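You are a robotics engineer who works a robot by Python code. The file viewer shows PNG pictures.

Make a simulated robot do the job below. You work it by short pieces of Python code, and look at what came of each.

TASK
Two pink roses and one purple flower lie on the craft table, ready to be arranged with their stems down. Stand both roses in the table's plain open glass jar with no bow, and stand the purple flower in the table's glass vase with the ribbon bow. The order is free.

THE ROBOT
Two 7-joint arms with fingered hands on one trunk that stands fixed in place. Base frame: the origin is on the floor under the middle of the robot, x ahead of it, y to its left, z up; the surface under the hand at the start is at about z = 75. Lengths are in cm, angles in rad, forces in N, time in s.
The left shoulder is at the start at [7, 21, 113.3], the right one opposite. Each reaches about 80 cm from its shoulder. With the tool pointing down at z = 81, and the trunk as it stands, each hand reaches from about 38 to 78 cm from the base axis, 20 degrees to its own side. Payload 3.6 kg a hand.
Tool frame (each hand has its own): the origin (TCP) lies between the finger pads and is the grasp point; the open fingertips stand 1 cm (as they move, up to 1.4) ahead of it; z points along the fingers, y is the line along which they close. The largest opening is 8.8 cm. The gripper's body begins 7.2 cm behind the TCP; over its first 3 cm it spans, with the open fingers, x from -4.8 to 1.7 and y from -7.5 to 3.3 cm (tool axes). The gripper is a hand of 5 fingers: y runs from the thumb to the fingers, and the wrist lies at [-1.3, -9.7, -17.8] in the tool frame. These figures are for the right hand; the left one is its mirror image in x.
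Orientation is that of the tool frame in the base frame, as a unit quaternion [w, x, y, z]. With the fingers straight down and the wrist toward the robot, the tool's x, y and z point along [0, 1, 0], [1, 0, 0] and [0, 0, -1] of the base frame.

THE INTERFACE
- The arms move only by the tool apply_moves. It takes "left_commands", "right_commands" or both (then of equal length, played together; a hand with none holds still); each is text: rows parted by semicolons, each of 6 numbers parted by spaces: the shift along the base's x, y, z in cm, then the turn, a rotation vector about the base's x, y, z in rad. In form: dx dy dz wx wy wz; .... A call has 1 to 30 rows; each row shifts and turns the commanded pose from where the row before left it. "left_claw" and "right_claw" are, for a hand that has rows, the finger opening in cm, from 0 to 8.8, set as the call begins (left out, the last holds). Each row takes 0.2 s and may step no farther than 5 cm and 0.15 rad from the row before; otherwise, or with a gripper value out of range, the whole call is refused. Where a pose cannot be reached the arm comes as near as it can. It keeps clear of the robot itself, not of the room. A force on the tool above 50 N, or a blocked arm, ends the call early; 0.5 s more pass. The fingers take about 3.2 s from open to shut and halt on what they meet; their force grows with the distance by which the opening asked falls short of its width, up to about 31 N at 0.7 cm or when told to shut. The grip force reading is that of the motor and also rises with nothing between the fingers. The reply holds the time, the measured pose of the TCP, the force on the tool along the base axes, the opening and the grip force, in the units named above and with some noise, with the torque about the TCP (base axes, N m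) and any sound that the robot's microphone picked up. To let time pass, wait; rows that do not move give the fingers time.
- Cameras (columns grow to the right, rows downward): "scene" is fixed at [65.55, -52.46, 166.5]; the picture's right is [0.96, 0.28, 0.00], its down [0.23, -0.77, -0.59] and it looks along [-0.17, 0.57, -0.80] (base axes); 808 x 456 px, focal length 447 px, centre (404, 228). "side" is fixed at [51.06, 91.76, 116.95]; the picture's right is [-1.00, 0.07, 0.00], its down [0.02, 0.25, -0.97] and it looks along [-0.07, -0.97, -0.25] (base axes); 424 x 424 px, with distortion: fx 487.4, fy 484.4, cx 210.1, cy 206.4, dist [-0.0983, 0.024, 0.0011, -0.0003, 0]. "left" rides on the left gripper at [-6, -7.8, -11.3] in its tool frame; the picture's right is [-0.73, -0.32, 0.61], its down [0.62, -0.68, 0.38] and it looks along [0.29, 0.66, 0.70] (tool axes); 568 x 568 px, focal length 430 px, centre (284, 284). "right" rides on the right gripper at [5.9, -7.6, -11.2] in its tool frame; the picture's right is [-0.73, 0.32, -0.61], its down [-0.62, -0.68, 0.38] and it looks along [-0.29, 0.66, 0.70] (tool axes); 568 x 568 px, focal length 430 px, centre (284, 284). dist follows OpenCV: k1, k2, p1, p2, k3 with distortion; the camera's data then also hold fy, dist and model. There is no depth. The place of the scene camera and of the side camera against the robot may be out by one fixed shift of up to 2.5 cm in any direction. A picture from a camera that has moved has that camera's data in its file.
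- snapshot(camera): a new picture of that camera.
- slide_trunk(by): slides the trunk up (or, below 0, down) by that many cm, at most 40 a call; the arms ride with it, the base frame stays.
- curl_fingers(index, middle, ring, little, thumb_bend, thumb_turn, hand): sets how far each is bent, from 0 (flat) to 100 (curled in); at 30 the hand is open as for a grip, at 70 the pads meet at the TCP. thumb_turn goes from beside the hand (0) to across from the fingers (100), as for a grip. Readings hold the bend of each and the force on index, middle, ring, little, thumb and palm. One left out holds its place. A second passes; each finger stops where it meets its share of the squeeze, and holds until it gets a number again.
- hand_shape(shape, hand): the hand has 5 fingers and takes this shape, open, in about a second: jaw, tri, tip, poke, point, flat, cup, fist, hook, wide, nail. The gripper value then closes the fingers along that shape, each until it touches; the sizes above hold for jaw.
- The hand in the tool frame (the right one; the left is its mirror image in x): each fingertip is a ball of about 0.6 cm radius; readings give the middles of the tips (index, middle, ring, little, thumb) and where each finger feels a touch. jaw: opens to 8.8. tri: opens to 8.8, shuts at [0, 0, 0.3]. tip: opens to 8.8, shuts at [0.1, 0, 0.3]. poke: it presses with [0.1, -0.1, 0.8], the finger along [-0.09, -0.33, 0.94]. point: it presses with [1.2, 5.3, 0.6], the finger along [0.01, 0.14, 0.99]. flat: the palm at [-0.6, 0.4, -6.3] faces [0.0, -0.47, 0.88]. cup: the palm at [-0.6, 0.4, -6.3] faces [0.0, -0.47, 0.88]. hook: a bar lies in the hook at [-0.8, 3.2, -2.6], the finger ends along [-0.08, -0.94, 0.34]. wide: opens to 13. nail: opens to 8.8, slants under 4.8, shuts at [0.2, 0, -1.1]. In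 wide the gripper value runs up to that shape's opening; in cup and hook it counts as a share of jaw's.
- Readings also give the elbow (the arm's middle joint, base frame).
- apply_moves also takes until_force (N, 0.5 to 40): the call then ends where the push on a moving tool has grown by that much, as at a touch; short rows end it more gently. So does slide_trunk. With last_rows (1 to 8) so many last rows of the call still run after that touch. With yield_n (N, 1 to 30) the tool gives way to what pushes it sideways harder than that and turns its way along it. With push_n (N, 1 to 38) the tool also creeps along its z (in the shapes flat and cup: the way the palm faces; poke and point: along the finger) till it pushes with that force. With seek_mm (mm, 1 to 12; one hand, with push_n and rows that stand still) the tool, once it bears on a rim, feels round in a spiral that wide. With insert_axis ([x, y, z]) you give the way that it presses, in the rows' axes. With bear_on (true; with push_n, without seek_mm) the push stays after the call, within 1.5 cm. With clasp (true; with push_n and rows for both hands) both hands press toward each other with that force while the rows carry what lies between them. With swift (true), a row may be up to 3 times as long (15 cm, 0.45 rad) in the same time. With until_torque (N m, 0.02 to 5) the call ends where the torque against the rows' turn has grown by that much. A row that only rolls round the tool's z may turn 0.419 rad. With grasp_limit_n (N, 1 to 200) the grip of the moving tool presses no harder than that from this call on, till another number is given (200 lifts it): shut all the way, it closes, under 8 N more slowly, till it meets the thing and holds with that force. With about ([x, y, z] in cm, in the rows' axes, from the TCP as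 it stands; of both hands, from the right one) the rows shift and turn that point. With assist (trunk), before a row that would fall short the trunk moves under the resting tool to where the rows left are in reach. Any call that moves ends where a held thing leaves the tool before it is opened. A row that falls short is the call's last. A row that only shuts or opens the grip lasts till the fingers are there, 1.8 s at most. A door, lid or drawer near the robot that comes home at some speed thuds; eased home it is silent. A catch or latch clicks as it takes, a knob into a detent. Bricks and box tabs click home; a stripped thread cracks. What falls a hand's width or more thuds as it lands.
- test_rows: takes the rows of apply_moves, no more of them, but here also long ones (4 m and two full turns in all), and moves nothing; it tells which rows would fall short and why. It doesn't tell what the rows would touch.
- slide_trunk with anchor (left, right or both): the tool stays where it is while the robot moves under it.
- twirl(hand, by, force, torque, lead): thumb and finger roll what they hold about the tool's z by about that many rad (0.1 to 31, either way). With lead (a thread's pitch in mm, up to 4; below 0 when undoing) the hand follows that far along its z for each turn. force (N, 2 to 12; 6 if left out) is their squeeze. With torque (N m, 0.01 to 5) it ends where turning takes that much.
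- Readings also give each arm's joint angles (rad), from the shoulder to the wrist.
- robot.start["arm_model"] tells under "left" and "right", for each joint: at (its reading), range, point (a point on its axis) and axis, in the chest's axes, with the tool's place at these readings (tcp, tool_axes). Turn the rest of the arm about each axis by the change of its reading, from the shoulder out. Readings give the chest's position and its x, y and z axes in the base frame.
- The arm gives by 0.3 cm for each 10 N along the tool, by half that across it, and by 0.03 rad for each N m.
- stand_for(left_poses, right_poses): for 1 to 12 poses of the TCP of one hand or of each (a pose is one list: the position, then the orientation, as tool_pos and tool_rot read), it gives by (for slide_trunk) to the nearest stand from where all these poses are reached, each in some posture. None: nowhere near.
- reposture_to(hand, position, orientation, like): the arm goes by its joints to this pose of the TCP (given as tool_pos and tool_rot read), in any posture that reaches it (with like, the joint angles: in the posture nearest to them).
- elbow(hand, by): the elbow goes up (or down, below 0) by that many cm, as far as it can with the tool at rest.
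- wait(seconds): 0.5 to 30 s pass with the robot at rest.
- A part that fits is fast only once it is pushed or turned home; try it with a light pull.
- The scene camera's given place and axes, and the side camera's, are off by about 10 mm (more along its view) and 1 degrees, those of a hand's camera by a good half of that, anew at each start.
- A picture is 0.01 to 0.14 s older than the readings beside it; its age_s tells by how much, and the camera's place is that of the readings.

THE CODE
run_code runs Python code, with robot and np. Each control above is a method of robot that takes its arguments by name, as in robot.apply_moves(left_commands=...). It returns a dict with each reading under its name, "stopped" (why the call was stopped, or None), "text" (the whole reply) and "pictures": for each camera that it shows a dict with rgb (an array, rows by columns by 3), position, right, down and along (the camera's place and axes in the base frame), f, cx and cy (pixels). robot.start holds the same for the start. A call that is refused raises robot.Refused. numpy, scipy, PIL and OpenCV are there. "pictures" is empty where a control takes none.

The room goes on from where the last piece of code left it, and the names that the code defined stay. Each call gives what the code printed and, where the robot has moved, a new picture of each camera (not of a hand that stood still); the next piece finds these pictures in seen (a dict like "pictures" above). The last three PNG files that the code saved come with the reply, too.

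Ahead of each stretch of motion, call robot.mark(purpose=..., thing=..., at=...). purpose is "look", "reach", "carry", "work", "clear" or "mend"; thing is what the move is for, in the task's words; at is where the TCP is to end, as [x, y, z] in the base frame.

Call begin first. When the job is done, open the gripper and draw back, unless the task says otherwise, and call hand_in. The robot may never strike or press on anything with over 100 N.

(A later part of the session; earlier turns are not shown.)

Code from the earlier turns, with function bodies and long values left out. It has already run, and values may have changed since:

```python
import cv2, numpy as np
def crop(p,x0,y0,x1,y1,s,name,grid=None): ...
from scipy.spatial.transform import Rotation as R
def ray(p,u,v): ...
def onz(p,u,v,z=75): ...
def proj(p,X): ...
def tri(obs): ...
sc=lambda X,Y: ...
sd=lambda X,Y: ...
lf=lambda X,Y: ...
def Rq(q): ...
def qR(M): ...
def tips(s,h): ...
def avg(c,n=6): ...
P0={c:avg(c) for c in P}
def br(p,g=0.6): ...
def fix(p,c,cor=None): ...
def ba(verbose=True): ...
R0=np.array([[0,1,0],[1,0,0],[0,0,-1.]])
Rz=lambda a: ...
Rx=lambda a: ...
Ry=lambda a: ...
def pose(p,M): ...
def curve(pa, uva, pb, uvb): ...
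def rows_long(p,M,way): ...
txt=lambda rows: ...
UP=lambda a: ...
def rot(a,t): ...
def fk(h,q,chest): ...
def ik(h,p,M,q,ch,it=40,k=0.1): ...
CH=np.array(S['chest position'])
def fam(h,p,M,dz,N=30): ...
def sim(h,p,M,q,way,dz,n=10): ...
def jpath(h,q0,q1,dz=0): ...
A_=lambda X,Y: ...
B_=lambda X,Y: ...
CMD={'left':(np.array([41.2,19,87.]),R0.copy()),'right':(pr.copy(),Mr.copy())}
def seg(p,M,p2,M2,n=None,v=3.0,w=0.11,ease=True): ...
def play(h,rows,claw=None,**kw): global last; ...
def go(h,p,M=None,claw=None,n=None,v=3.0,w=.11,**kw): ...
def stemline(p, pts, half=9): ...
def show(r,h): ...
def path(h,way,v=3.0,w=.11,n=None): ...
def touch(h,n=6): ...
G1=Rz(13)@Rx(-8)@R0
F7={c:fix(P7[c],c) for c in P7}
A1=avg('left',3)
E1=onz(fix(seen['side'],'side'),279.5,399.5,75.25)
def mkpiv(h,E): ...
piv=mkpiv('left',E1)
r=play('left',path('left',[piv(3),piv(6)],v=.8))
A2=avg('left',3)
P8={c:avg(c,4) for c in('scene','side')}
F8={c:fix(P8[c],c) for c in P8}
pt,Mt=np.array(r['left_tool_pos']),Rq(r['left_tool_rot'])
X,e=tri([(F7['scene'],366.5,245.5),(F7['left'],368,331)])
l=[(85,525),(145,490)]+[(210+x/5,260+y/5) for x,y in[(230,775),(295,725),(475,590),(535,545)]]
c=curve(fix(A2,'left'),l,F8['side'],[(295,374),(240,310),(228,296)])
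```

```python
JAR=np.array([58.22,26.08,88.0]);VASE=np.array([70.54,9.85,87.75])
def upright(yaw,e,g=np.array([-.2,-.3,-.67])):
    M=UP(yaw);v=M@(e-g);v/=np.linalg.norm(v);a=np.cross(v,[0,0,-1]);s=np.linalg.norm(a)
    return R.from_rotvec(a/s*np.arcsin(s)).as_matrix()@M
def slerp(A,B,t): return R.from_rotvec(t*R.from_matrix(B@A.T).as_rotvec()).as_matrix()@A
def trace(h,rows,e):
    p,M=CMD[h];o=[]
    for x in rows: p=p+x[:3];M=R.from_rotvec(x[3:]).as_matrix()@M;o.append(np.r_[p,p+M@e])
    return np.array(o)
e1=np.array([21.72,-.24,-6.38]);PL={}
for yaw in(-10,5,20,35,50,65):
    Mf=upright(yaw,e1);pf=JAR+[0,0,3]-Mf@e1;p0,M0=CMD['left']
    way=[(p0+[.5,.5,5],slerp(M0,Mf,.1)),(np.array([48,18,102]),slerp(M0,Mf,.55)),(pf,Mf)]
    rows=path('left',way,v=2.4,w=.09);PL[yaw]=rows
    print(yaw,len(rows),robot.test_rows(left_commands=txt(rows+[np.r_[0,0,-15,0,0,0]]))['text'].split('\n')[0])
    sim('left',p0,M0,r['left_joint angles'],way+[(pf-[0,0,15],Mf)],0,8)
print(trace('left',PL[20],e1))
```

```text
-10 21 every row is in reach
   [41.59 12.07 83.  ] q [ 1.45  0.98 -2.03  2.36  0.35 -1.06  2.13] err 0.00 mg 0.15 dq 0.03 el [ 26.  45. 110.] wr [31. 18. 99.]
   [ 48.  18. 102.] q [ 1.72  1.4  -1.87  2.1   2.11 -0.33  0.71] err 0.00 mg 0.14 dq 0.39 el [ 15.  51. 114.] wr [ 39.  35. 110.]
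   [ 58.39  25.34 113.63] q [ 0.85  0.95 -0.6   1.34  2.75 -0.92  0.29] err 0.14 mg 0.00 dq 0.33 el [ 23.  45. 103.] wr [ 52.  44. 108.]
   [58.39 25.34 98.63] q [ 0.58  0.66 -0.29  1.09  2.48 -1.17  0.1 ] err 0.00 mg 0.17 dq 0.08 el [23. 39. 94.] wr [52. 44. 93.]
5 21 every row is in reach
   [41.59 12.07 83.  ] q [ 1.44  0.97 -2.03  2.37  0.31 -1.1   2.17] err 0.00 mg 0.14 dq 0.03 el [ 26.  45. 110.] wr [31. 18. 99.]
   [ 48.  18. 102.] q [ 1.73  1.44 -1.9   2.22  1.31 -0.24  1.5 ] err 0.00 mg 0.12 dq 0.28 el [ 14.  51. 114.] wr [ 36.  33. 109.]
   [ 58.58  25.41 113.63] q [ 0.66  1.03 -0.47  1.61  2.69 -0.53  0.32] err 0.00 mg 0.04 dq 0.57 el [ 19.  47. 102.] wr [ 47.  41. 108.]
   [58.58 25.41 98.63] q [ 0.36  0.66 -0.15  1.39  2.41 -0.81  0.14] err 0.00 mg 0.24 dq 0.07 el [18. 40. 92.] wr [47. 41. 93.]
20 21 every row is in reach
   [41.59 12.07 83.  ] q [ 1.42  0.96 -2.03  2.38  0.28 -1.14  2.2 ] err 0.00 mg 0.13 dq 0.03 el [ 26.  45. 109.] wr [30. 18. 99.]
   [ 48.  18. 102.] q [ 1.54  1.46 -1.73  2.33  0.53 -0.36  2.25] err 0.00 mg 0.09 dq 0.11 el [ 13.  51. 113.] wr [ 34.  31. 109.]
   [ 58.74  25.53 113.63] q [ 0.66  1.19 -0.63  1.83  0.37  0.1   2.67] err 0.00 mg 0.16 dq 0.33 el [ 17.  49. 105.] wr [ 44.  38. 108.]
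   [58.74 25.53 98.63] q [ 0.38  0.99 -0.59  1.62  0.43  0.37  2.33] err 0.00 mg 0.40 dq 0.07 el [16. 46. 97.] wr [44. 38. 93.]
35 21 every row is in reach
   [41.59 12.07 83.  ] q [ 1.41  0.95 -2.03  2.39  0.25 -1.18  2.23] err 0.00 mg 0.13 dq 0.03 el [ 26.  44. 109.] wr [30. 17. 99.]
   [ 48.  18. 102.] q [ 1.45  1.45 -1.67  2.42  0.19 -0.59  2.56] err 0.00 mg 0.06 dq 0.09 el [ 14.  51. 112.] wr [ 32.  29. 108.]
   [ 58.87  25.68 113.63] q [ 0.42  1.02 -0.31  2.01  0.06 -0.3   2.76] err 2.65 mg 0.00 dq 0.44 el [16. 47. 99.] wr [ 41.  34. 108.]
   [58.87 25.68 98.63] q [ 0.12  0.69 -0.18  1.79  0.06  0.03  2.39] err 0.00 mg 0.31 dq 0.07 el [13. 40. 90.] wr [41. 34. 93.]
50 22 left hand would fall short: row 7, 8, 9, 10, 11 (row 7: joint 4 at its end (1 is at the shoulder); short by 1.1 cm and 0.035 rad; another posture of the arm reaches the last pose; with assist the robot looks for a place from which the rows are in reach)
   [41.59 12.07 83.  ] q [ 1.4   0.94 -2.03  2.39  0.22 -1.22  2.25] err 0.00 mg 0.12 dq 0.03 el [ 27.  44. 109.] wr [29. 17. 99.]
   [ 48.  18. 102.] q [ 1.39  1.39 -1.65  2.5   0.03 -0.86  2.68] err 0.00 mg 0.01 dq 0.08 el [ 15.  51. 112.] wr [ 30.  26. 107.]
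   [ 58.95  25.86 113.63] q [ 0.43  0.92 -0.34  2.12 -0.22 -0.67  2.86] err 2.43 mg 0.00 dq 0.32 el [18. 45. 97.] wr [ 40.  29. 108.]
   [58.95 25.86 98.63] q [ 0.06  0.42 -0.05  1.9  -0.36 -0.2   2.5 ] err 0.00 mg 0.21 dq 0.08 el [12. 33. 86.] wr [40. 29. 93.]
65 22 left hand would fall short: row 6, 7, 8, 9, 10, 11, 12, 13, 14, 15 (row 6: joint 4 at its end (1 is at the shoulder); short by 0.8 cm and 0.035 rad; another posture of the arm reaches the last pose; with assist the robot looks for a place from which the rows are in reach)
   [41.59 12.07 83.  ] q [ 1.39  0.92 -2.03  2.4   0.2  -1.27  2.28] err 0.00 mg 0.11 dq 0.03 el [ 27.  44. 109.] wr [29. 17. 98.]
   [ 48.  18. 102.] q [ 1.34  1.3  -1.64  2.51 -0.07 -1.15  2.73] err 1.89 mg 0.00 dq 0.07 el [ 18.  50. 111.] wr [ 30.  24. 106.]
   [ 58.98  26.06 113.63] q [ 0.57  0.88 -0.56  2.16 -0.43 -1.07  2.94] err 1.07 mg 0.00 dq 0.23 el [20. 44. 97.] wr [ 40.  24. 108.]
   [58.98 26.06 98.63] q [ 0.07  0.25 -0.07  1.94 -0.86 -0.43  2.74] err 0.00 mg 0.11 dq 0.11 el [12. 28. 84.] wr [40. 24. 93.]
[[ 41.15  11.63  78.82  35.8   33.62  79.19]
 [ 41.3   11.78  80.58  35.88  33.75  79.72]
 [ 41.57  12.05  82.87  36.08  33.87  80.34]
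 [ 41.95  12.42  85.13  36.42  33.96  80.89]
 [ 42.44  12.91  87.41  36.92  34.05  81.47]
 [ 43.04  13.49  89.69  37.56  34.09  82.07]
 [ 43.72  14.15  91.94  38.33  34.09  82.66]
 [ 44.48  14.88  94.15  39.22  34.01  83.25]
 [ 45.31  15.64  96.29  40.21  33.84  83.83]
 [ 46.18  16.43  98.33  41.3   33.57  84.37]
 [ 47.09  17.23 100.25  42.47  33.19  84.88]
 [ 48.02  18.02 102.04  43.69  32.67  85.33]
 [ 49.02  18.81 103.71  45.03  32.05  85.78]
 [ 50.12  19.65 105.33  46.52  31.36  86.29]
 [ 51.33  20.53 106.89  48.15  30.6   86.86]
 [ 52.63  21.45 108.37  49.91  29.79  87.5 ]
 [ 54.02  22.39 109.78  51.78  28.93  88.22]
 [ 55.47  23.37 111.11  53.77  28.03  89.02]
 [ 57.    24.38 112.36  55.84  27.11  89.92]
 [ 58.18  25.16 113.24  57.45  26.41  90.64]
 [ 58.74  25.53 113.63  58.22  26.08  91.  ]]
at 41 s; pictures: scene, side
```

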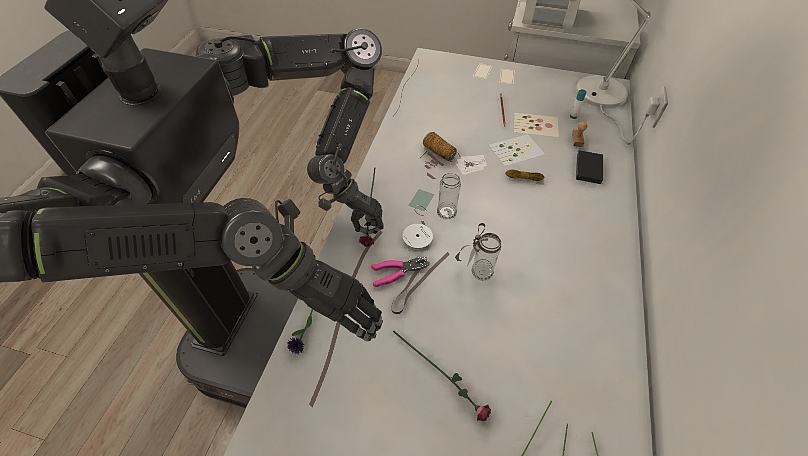

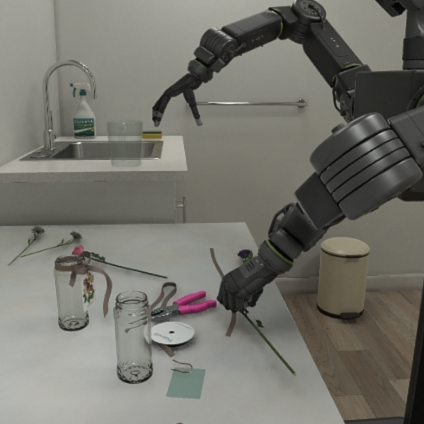

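```python
Mf=upright(20,e1);pf=JAR+[0,0,3.2]-Mf@e1;p0,M0=CMD['left']
way=[(p0+[.5,.5,5],slerp(M0,Mf,.1)),(np.array([48,18,104]),slerp(M0,Mf,.55)),(pf+[-4.5,-3.2,-1.2],slerp(M0,Mf,.85)),(pf,Mf)]
rows=path('left',way,v=2.4,w=.09)
t=robot.test_rows(left_commands=txt(rows+[np.r_[0,0,-15,0,0,0]]))['text'];print(t,trace('left',rows,e1)[-7:])
if t.startswith('every'):
    r=play('left',rows);show(r,'left')
    P9={c:avg(c,4) for c in('scene','side','left')};F9={c:fix(P9[c],c) for c in P9}
    crop(br(P9['scene'],.7),420,60,510,225,6,'c.png',10)
    crop(br(P9['side'],.6),80,60,190,320,4,'b.png',10)
```

```text
every row is in reach
left fingertips at the last pose, as now bent (base frame): [[58.6, 26.7, 98.8], [57.0, 29.4, 97.0], [56.8, 29.5, 95.5], [56.6, 29.7, 94.5], [57.5, 26.3, 98.7]] [[ 51.2   20.27 109.73  48.06  30.18  89.62]
 [ 52.43  21.09 111.25  49.76  29.23  90.29]
 [ 53.75  21.98 112.35  51.57  28.3   90.72]
 [ 55.17  22.98 113.03  53.51  27.46  90.9 ]
 [ 56.79  24.14 113.55  55.67  26.76  91.09]
 [ 58.11  25.07 113.78  57.39  26.29  91.19]
 [ 58.74  25.53 113.83  58.22  26.08  91.2 ]]
cmd [ 58.74  25.53 113.83] err [-0.02  0.04 -0.21] [-0.04  0.14  0.02] None
["left joints allow a turn about the tool's z of: [1.745, -0.175]"]
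stopped None t 46.2
tool_pos [58.72, 25.57, 113.62]
wrist_force [-0.8, 0.3, -0.3]
mean force None
grip_width 0.02
finger_force 4.8
bend [76.0, 99.0, 100.0, 100.0, 50.0, 100.0]
finger forces [4.2, 0.1, 0.1, 0.0, 4.7, 0.1]
fingertips [[-0.39, 0.22, -0.99], [0.68, -0.26, -4.79], [2.03, -0.43, -5.29], [3.08, -0.55, -5.74], [-0.22, -0.88, -1.12]]
touch [[0.03, -0.06, -0.6], None, None, None, [-0.02, -0.49, -0.59]]
joint angles [0.635, 1.189, -0.588, 1.85, 0.209, 0.089, 2.831]
elbow [16.79, 48.8, 104.22]
chest [0.26, 0.04, 113.3]
at 46 s; pictures: scene, left, side, c.png, b.png
```

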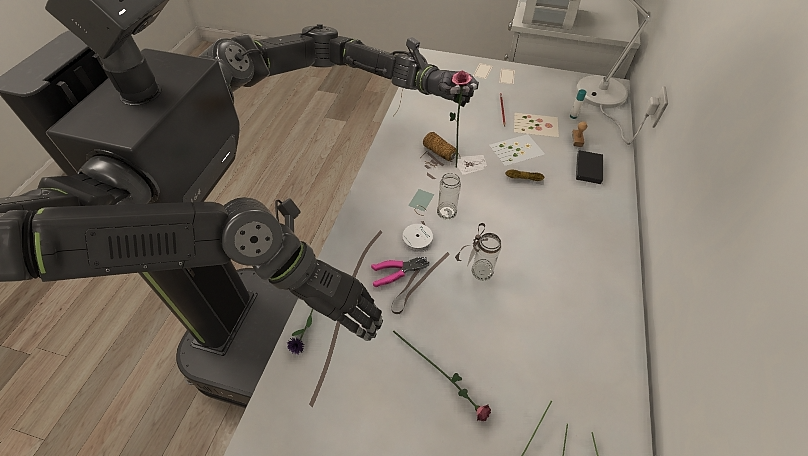

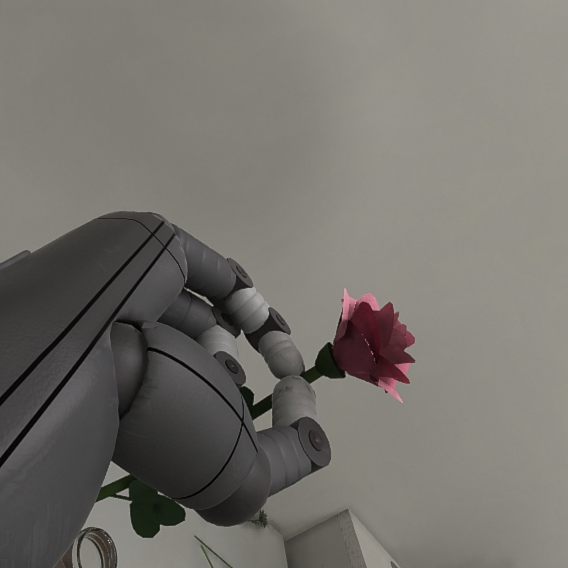

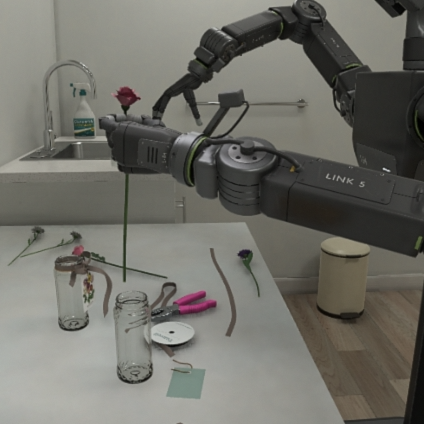

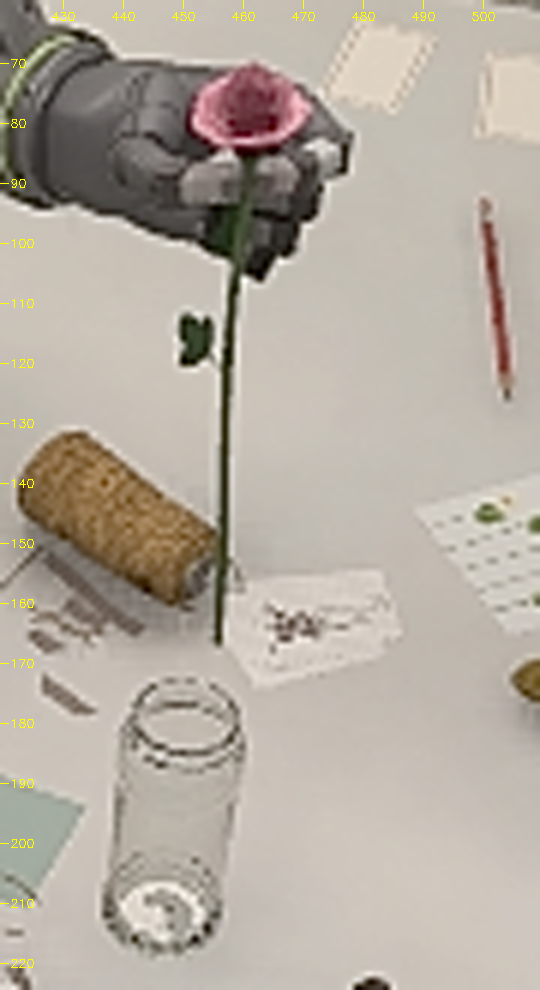

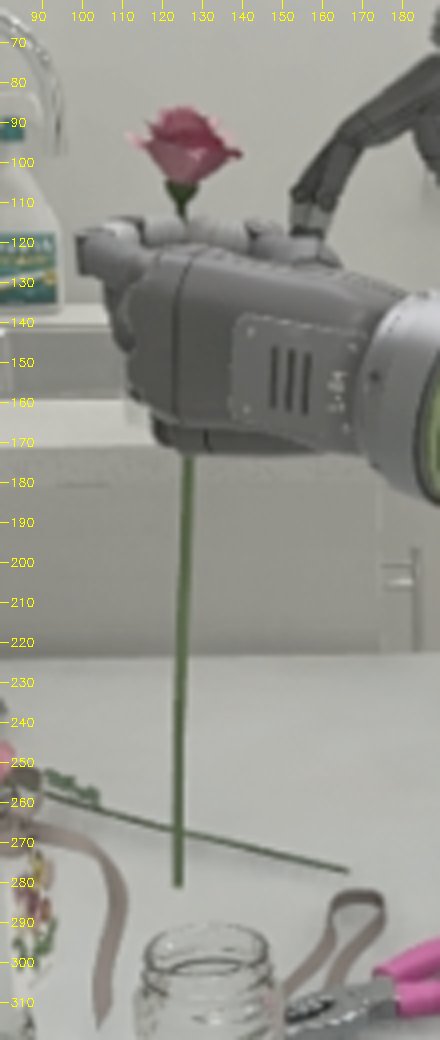

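```python
pt,Mt=np.array(r['left_tool_pos']),Rq(r['left_tool_rot'])
X,e=tri([(F9['scene'],420+218/6,60+644/6),(F9['side'],80+178/4,60+887/4)]);e1=(X-pt)@Mt;print(X,e,e1)
def lean(deg,az): return R.from_rotvec(np.radians(deg)*np.array([-np.sin(np.radians(az)),np.cos(np.radians(az)),0])).as_matrix()
def at_end(E,M,e): return (np.array(E)-M@e,M)
Mu=upright(20,e1);u=np.array([np.cos(np.radians(20)),np.sin(np.radians(20)),0])
way=[at_end(JAR+[0,0,1.2],slerp(Mf,Mu,.5),e1),at_end(JAR+[0,0,-3],Mu,e1)]
if e.max()<.3 and np.linalg.norm(X[:2]-JAR[:2])<3:
    r=play('left',path('left',way,v=1.4));show(r,'left')
    P9={c:avg(c,4) for c in('scene','side')};F9={c:fix(P9[c],c) for c in P9}
    crop(br(P9['scene'],.7),420,80,490,225,7,'c.png',10)
    crop(br(P9['side'],.6),90,200,180,390,5,'b.png',10)
```

```text
[59.04 27.37 91.  ] [0.04 0.04] [21.48  1.03 -7.22]
cmd [ 58.74  25.52 107.68] err [ 0.17  0.08 -0.01] [ 0.02 -0.13 -0.18] None
["left joints allow a turn about the tool's z of: [1.571, -0.175]"]
stopped None t 48.1
tool_pos [58.91, 25.6, 107.67]
wrist_force [0.1, -0.4, -0.8]
mean force None
grip_width 0.02
finger_force 5.4
bend [76.0, 99.0, 100.0, 100.0, 50.0, 100.0]
finger forces [4.3, 0.1, 0.1, 0.1, 4.7, 0.0]
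fingertips [[-0.39, 0.22, -0.99], [0.68, -0.26, -4.79], [2.03, -0.43, -5.29], [3.08, -0.55, -5.74], [-0.22, -0.88, -1.12]]
touch [[0.0, -0.1, -0.67], None, None, None, [0.03, -0.43, -0.56]]
joint angles [0.456, 1.098, -0.515, 1.796, 0.353, 0.171, 2.615]
elbow [16.13, 47.71, 100.76]
chest [0.26, 0.03, 113.32]
at 48 s; pictures: scene, left, side, c.png, b.png
```

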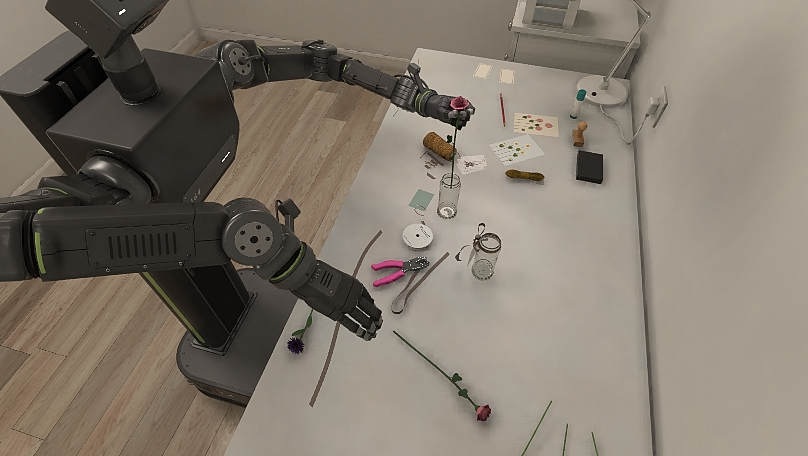

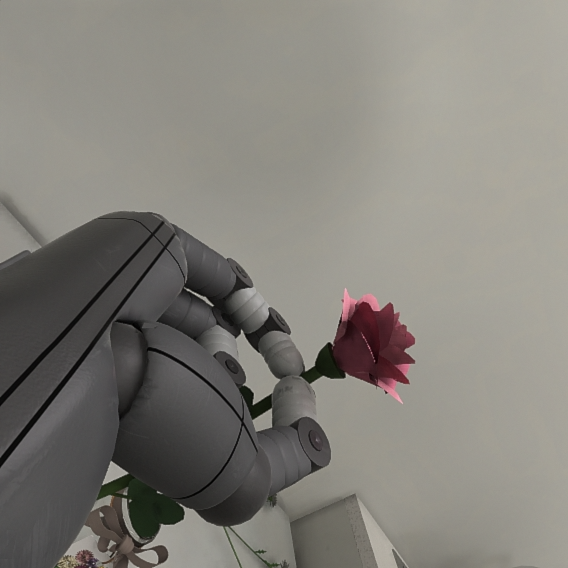

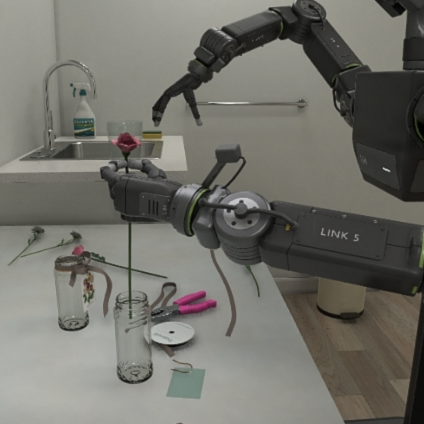

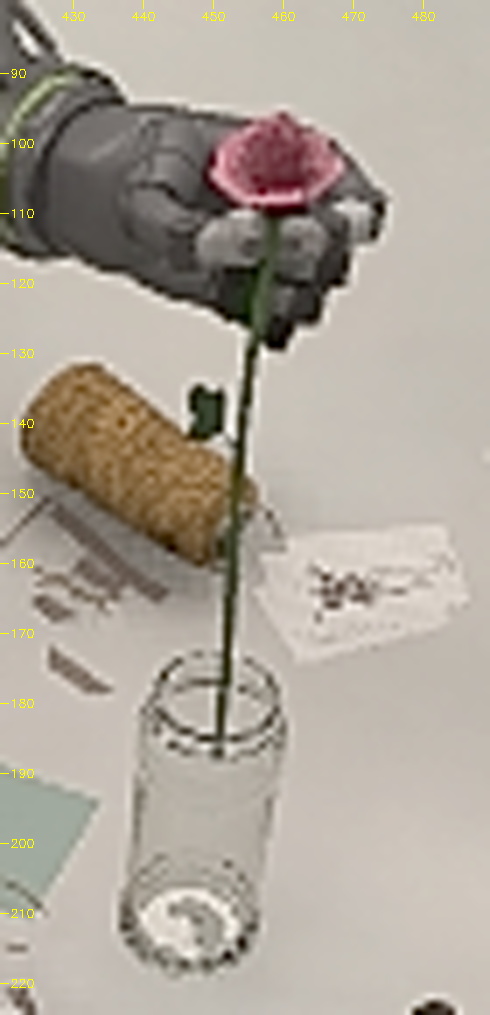

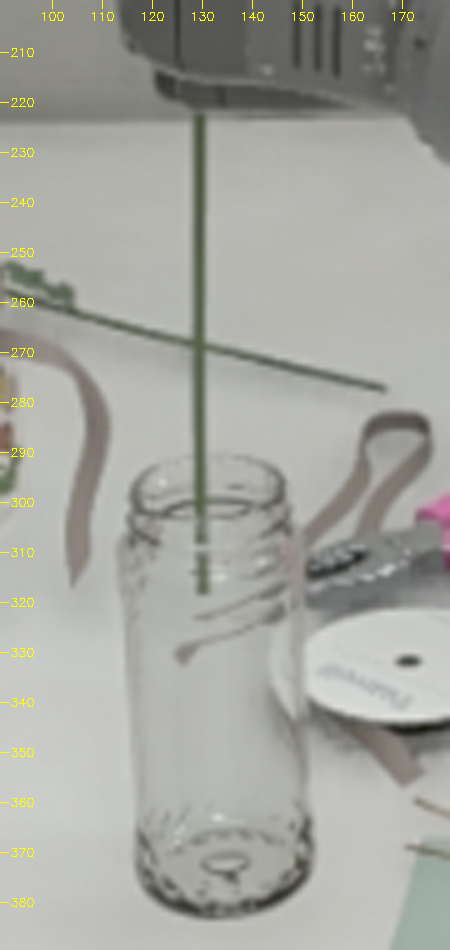

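```python
az=40;u=np.array([np.cos(np.radians(az)),np.sin(np.radians(az)),0])
way=[at_end(JAR+[-.15,0,-8]-.8*u,lean(6,az)@Mu,e1),at_end(JAR+[-.15,0.1,-12.1]-1.5*u,lean(12,az)@Mu,e1)]
robot.mark(purpose='carry',thing='first pink rose',at=[float(a) for a in way[-1][0]])
rows=path('left',way,v=1.5)
t=robot.test_rows(left_commands=txt(rows))['text'];print(t)
if t.startswith('every'):
    r=play('left',rows,until_force=3);show(r,'left')
    P9={c:avg(c,4) for c in('scene','side')};F9={c:fix(P9[c],c) for c in P9}
    crop(br(P9['scene'],.7),420,100,500,225,7,'c.png',10)
    crop(br(P9['side'],.6),60,190,180,390,5,'b.png',10)
```

```text
every row is in reach
left fingertips at the last pose, as now bent (base frame): [[61.0, 28.8, 98.0], [58.8, 31.4, 95.8], [58.4, 31.2, 94.4], [58.0, 31.2, 93.4], [59.8, 28.4, 98.1]]
cmd [61.05 27.69 98.07] err [-0.04  0.02 -0.03] [ 0.03 -0.01 -0.12] None
["left joints allow a turn about the tool's z of: [1.396, -0.175]"]
stopped None t 52.8
tool_pos [61.01, 27.71, 98.04]
wrist_force [-0.5, 0.8, -0.9]
mean force None
grip_width 0.02
finger_force 4.8
bend [76.0, 100.0, 100.0, 100.0, 50.0, 100.0]
finger forces [4.4, 0.1, 0.0, 0.0, 5.1, 0.1]
fingertips [[-0.28, 0.3, -1.04], [0.68, -0.26, -4.79], [2.03, -0.43, -5.29], [3.08, -0.55, -5.74], [-0.22, -0.88, -1.12]]
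touch [[0.02, -0.12, -0.62], None, None, None, [-0.01, -0.47, -0.6]]
joint angles [0.45, 1.005, -0.653, 1.557, 0.393, 0.325, 2.67]
elbow [16.73, 45.74, 98.18]
chest [0.27, 0.03, 113.32]
at 53 s; pictures: scene, left, side, c.png, b.png
```

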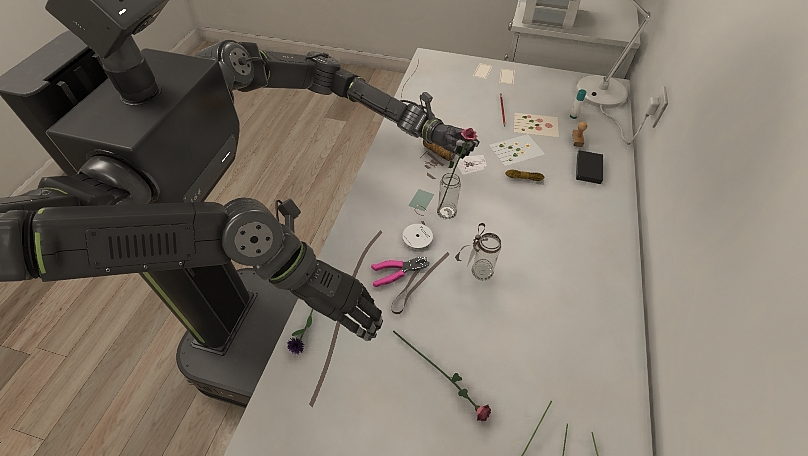

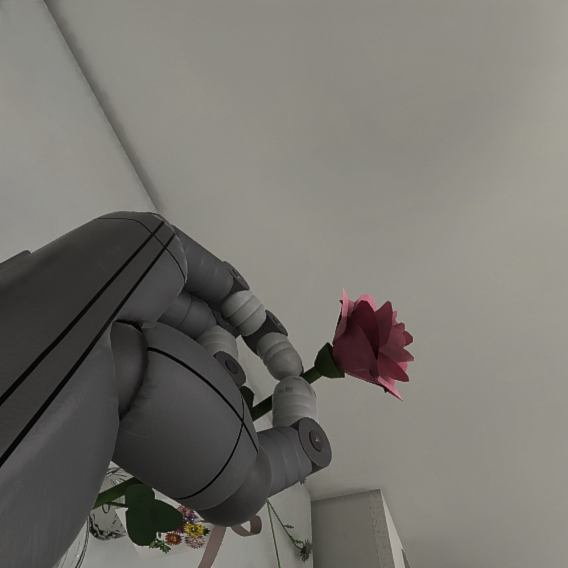

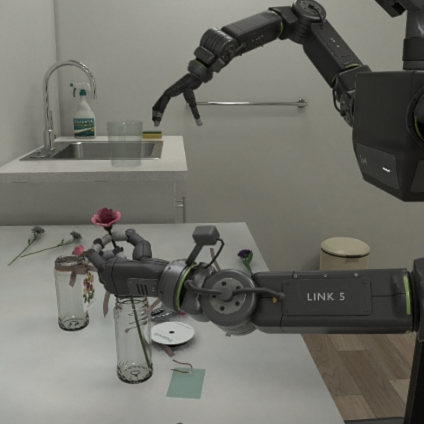

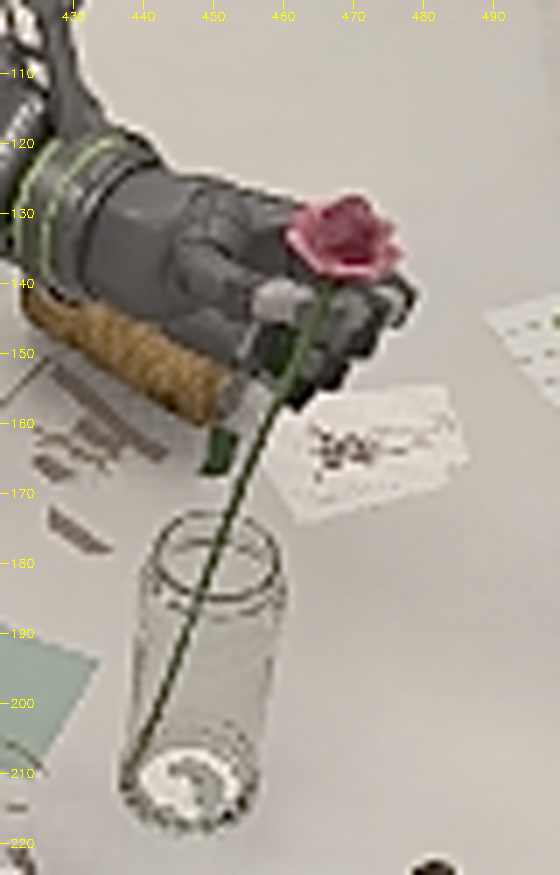

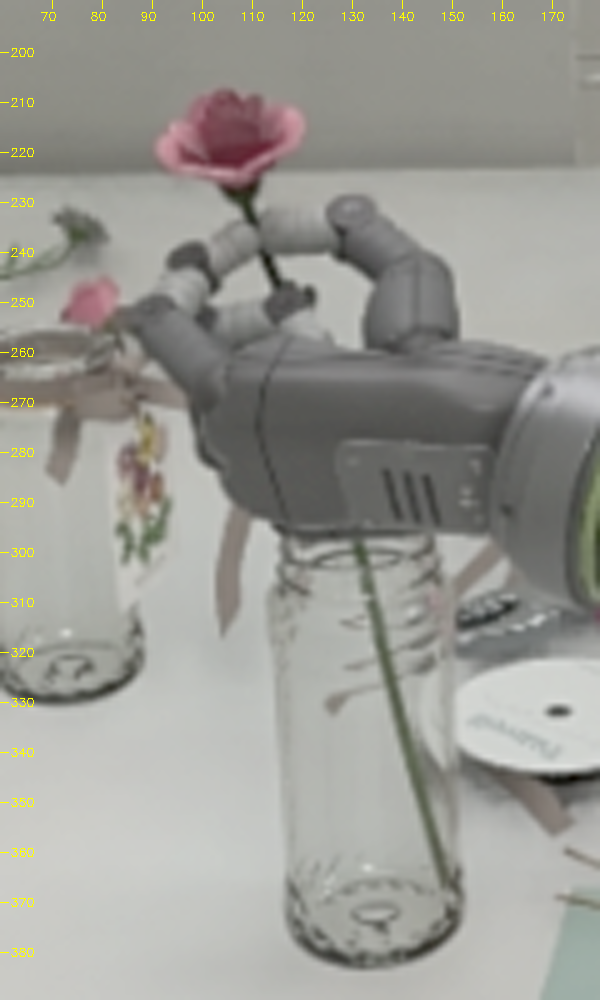

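```python
p0,M0=CMD['left']
r=go('left',p0+[1.55,.65,-.4],lean(3,25)@M0,n=4)
robot.mark(purpose='clear',thing='first pink rose',at=[58,38,100])
p0,M0=CMD['left'];b=np.array([-.3,.95,0])
r=play('left',[np.zeros(6)]*3+path('left',[(p0+4.5*b-[0,0,.5],M0),(p0+10*b+[-1,0,1.5],M0)],v=1.6),claw=3.5);show(r,'left')
P9={c:avg(c,4) for c in('scene','side')};F9={c:fix(P9[c],c) for c in P9}
crop(br(P9['scene'],.7),420,100,500,225,7,'c.png',10)
crop(br(P9['side'],.6),60,190,180,390,5,'b.png',10)
```

```text
cmd [62.6  28.34 97.67] err [0.06 0.02 0.07] [0.   0.15 0.2 ] None
["left joints allow a turn about the tool's z of: [1.396, -0.175]"]
cmd [58.6  37.84 99.17] err [ 0.13  0.06 -0.07] [0.   0.15 0.2 ] None
["left joints allow a turn about the tool's z of: [1.396, 0.0]"]
stopped None t 58.2
tool_pos [58.73, 37.9, 99.1]
wrist_force [-0.8, -0.8, 0.7]
mean force None
grip_width 3.43
finger_force 0.0
bend [63.0, 93.0, 95.0, 97.0, 42.0, 100.0]
finger forces [0.1, 0.0, 0.0, 0.1, 0.0, 0.0]
fingertips [[-0.15, 2.32, -1.03], [0.74, -0.33, -4.01], [2.04, -0.64, -4.7], [3.14, -0.64, -5.28], [-0.07, -2.48, -1.12]]
touch None
joint angles [0.48, 1.234, -0.756, 1.436, 0.44, 0.555, 2.861]
elbow [14.49, 49.36, 103.6]
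chest [0.26, 0.06, 113.32]
at 58 s; pictures: scene, left, side, c.png, b.png
```

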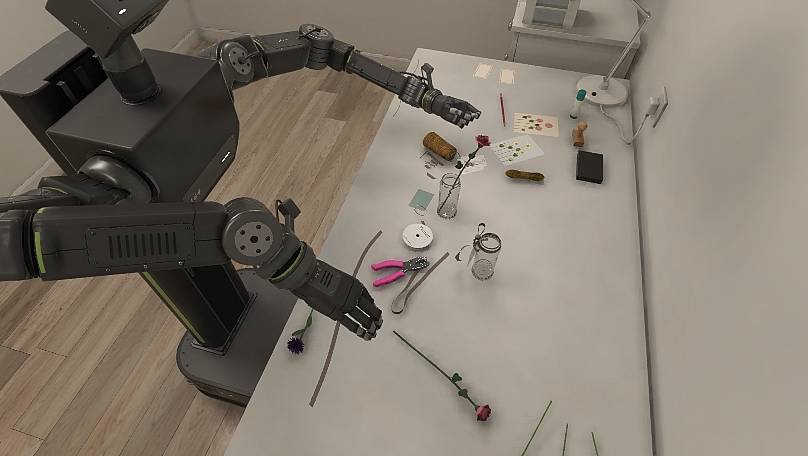

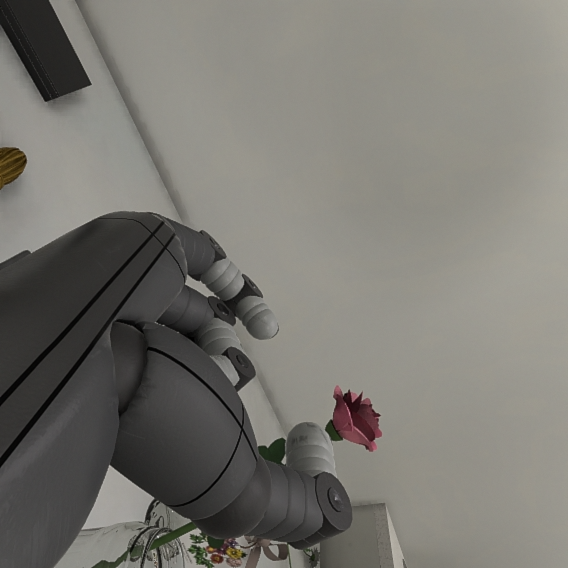

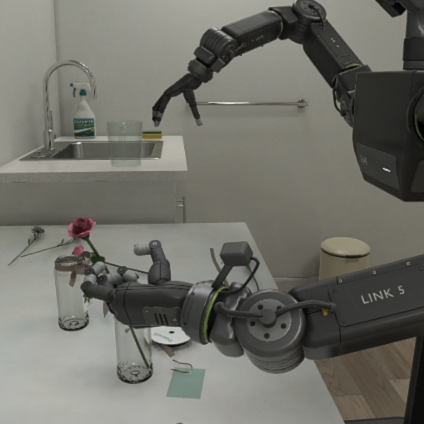

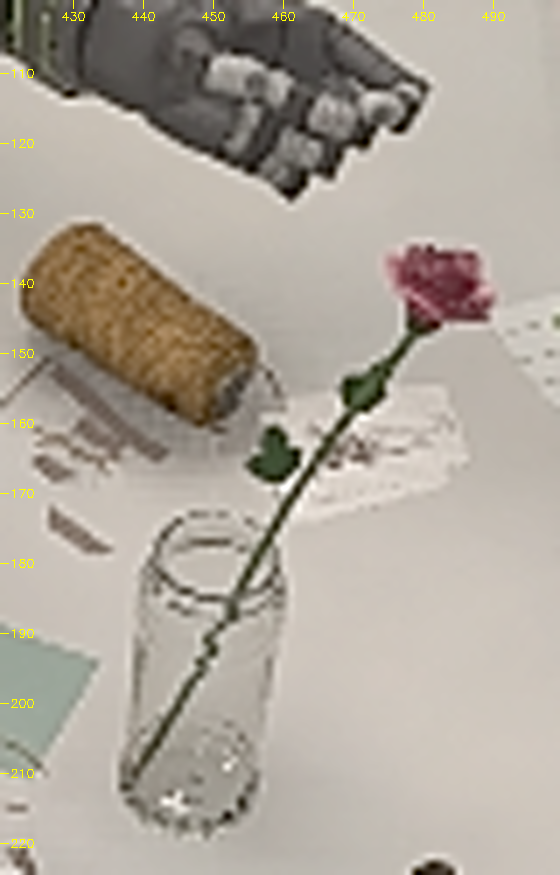

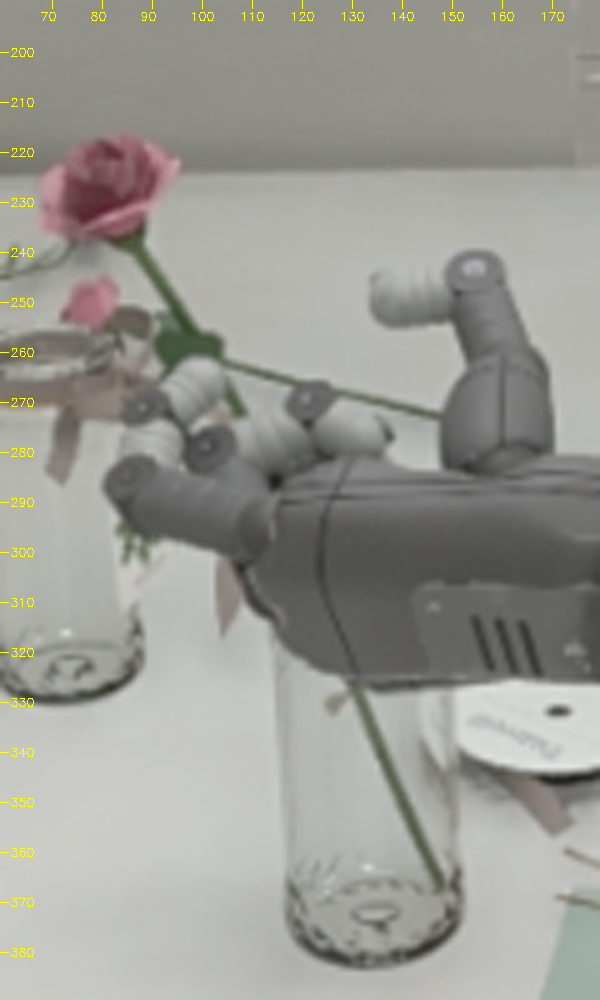

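```python
print('head1',tri([(F9['scene'],420+440/7,100+283/7),(F9['side'],60+108/5,190+187/5)]))
crop(br(P9['scene'],.6),275,295,335,365,12,'a.png',10)
crop(br(P0['side'],.6),230,240,270,302,14,'b.png',10)
for h,p in(('left',[35,-17.3,75.6]),('right',[35,-13.5,75.3])):
    print(h,robot.stand_for(**{h+'_poses':[pose(p,R0),pose(np.array(p)+[0,0,5],R0)]})['text'])
    for dz in(0,6,12):
        print(dz);fam(h,p,R0,dz,14)
```

```text
head1 (array([64.15, 28.79, 99.51]), array([0.02, 0.02]))
left by: 0.0
0
6
    [ 1.24 -0.37 -2.21  1.44 -2.44  1.37 -0.93] marg 0.03 el [ 33.   8. 109.] wr [ 25. -16.  93.]
    [-0.01 -0.37 -0.94  1.44 -0.75 -1.34  0.95] marg 0.03 el [ 8.  8. 92.] wr [ 25. -16.  93.]
    [-0.04 -0.39 -0.91  1.44  2.36  1.31 -2.21] marg 0.01 el [ 8.  7. 92.] wr [ 25. -16.  93.]
12
    [ 0.11 -0.3  -1.05  1.22 -0.64 -1.26  1.18] marg 0.10 el [12. 10. 97.] wr [ 25. -16.  93.]
right by: 0.0
0
    [-0.38  0.04 -0.27  2.36 -0.21 -1.36  0.22] marg 0.05 el [ -2. -21.  84.] wr [ 25. -15.  93.]
6
    [-0.37  0.22 -0.37  2.18 -0.21 -1.18  0.46] marg 0.23 el [ -1. -27.  90.] wr [ 25. -15.  93.]
    [ 0.64  0.86 -1.61  2.18 -0.03 -1.33  1.61] marg 0.08 el [ 20. -42. 102.] wr [ 25. -15.  93.]
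12
    [-0.33  0.29 -0.44  1.98 -0.25 -1.    0.62] marg 0.41 el [ -0. -29.  96.] wr [ 25. -15.  93.]
at 58 s; pictures: scene, side, a.png, b.png
```

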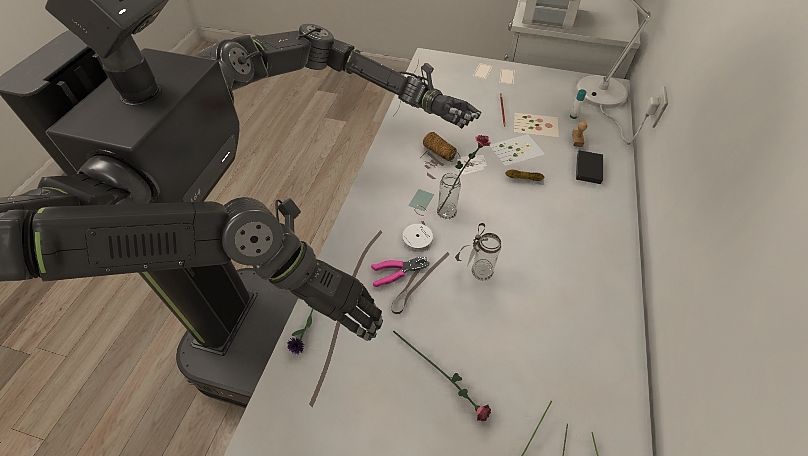

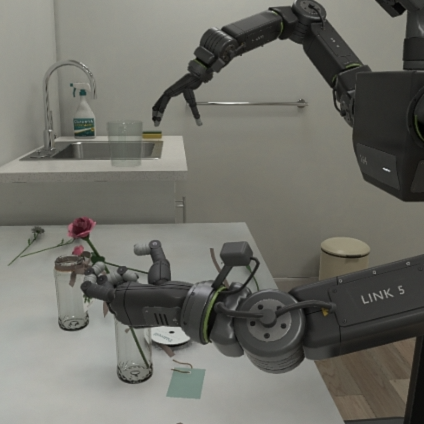

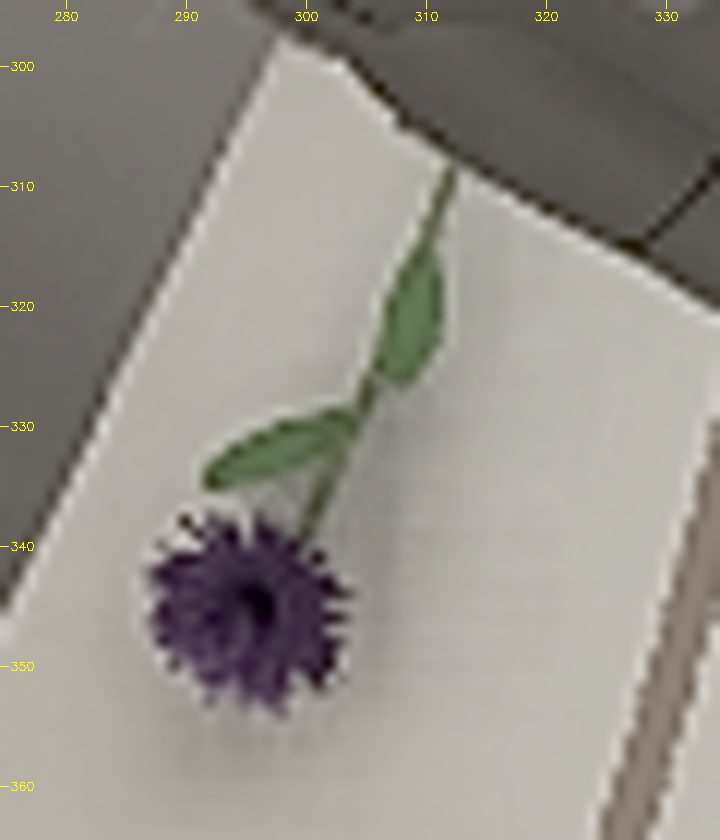

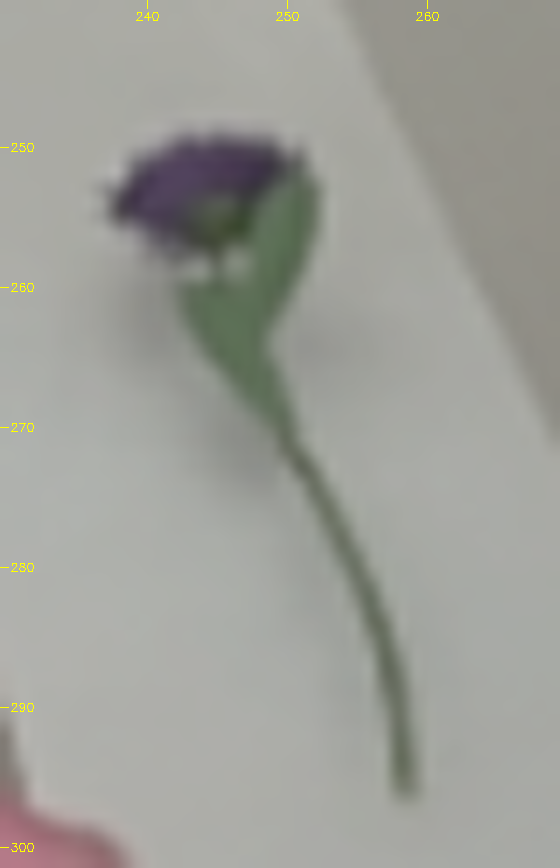

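```python
p0,M0=CMD['left'];Mp=slerp(M0,R0,.45)
rows=path('left',[(np.array([46,42,111.]),Mp)],v=3,w=.12)
t=robot.test_rows(left_commands=txt(rows))['text'];print(t)
if t.startswith('every'):
    robot.mark(purpose='clear',thing='first pink rose',at=[46,42,111])
    r=play('left',rows,claw=6);show(r,'left')
G2=Rz(55)@R0
for q0 in([1.27,.46,-1.45,.76,1.94,-.96,-1.01],[1.38,.46,-1.76,.76,-.9,.86,2.06]):
  for pe in([66,-19,92.],):
    q,e=ik('right',np.array(pe),G2,q0,CH,60,.2);print(q,e);jpath('right',r['right_joint angles'],q)
    sim('right',pe,G2,q,[([70.3,-19.8,75.6],G2),([70.3,-19.8,80],G2),([58,5,106],UP(100)),([58,26,110],UP(100)),([58,26,94],UP(100))],0)
print(robot.stand_for(right_poses=[pose([70.3,-19.8,75.5],G2),pose([58,26,110],UP(100)),pose([58,26,94],UP(100))])['text'])
```

```text
every row is in reach
left fingertips at the last pose, as now bent (base frame): [[48.0, 43.4, 111.3], [44.8, 45.7, 112.3], [44.1, 46.8, 111.4], [43.8, 47.8, 110.8], [43.4, 42.3, 111.7]]
cmd [ 46.  42. 111.] err [ 0.    0.06 -0.03] [-0.06 -0.11  0.09] None
["left joints allow a turn about the tool's z of: [1.222, -0.349]"]
stopped None t 61.2
tool_pos [46.0, 42.06, 110.97]
wrist_force [-0.1, 0.2, -0.3]
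mean force None
grip_width 6.02
finger_force 0.2
bend [45.0, 93.0, 95.0, 97.0, 38.0, 100.0]
finger forces [0.1, 0.0, 0.0, 0.0, 0.0, 0.0]
fingertips [[-0.02, 3.6, -0.29], [0.74, -0.33, -4.01], [2.04, -0.64, -4.7], [3.14, -0.64, -5.28], [-0.03, -3.69, -0.36]]
touch None
joint angles [0.166, 2.171, -0.599, 1.723, 0.361, 0.757, 2.751]
elbow [6.83, 47.39, 129.33]
chest [0.21, 0.08, 113.27]
[ 1.53  0.62 -1.63  1.02  1.99 -0.95 -0.7 ] 7.370481422580273e-10
    [ 51. -25. 109.] z [-0.  0. -1.] el [ 17. -41. 134.]
    [ 53. -30. 115.] z [ 0.23  0.67 -0.71] el [ 12. -46. 131.]
    [ 56. -39. 122.] z [0.59 0.81 0.  ] el [  8. -50. 125.]
    [ 57. -51. 121.] z [0.78 0.31 0.55] el [  8. -52. 118.]
    [ 60. -60. 113.] z [ 0.79 -0.35  0.51] el [ 11. -52. 112.]
    [ 64. -58. 100.] z [ 0.74 -0.68  0.  ] el [ 16. -50. 107.]
    [ 68. -47.  91.] z [ 0.61 -0.56 -0.56] el [ 23. -47. 106.]
    [ 68. -32.  88.] z [ 0.35 -0.25 -0.9 ] el [ 29. -42. 108.]
    [ 66. -19.  92.] z [ 0. -0. -1.] el [ 34. -36. 112.]
   [ 70.3 -19.8  75.6] q [ 1.19  0.33 -1.44  0.43  2.06 -0.89 -1.17] err 3.25 mg 0.29 dq 0.21 el [ 35. -28. 103.] wr [ 63. -28.  93.]
   [ 70.3 -19.8  80. ] q [ 1.25  0.35 -1.37  0.49  1.93 -0.95 -1.08] err 3.09 mg 0.40 dq 0.05 el [ 35. -29. 105.] wr [ 64. -28.  98.]
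   [ 58.   5. 106.] q [ 1.24  0.57 -1.39  1.96 -0.08 -0.53 -0.2 ] err 0.00 mg 0.55 dq 0.35 el [ 33. -35. 105.] wr [ 42.  -8. 107.]
   [ 58.  26. 110.] q [ 1.37 -0.1  -1.42  1.41 -0.05 -0.67 -0.22] err 0.00 mg 0.30 dq 0.08 el [ 37. -15. 108.] wr [ 42.  13. 111.]
   [58. 26. 94.] q [ 0.98 -0.13 -1.42  1.21 -0.64 -0.48  0.01] err 0.00 mg 0.27 dq 0.08 el [ 32. -14.  97.] wr [42. 13. 95.]
[ 1.64  0.6  -1.86  1.02 -0.95  0.87  2.38] 2.1648844387586826e-11
    [ 51. -25. 109.] z [-0.  0. -1.] el [ 17. -41. 134.]
    [ 52. -36. 112.] z [ 0.28  0.48 -0.83] el [ 11. -46. 131.]
    [ 52. -46. 111.] z [ 0.68  0.58 -0.44] el [  8. -50. 124.]
    [ 53. -52. 104.] z [ 0.93  0.32 -0.18] el [  8. -52. 117.]
    [ 55. -51.  96.] z [ 0.97  0.02 -0.25] el [ 11. -51. 111.]
    [ 59. -44.  89.] z [ 0.84 -0.08 -0.53] el [ 17. -50. 108.]
    [ 62. -34.  86.] z [ 0.58 -0.03 -0.81] el [ 23. -46. 107.]
    [ 64. -25.  88.] z [ 0.26  0.01 -0.96] el [ 30. -42. 109.]
    [ 66. -19.  92.] z [ 0. -0. -1.] el [ 34. -36. 115.]
   [ 70.3 -19.8  75.6] q [ 1.23  0.33 -1.63  0.43 -0.88  0.86  1.94] err 3.12 mg 0.29 dq 0.21 el [ 35. -28. 103.] wr [ 63. -28.  93.]
   [ 70.3 -19.8  80. ] q [ 1.28  0.36 -1.5   0.5  -1.08  0.92  2.06] err 2.97 mg 0.40 dq 0.06 el [ 36. -29. 105.] wr [ 64. -28.  98.]
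   [ 58.   5. 106.] q [ 0.88  0.44 -0.96  1.96 -2.86  0.57  2.26] err 0.03 mg 0.00 dq 0.44 el [ 30. -32.  96.] wr [ 42.  -8. 107.]
   [ 58.  26. 110.] q [ 0.79 -0.4  -0.74  1.43 -2.86  0.69  1.8 ] err 6.36 mg 0.00 dq 0.10 el [28. -7. 96.] wr [ 42.  13. 111.]
   [58. 26. 94.] q [ 0.44 -0.4  -0.61  1.22 -2.86  0.29  1.24] err 6.31 mg 0.00 dq 0.09 el [21. -8. 90.] wr [43. 11. 94.]
by: None
at 61 s; pictures: scene, left, side
```

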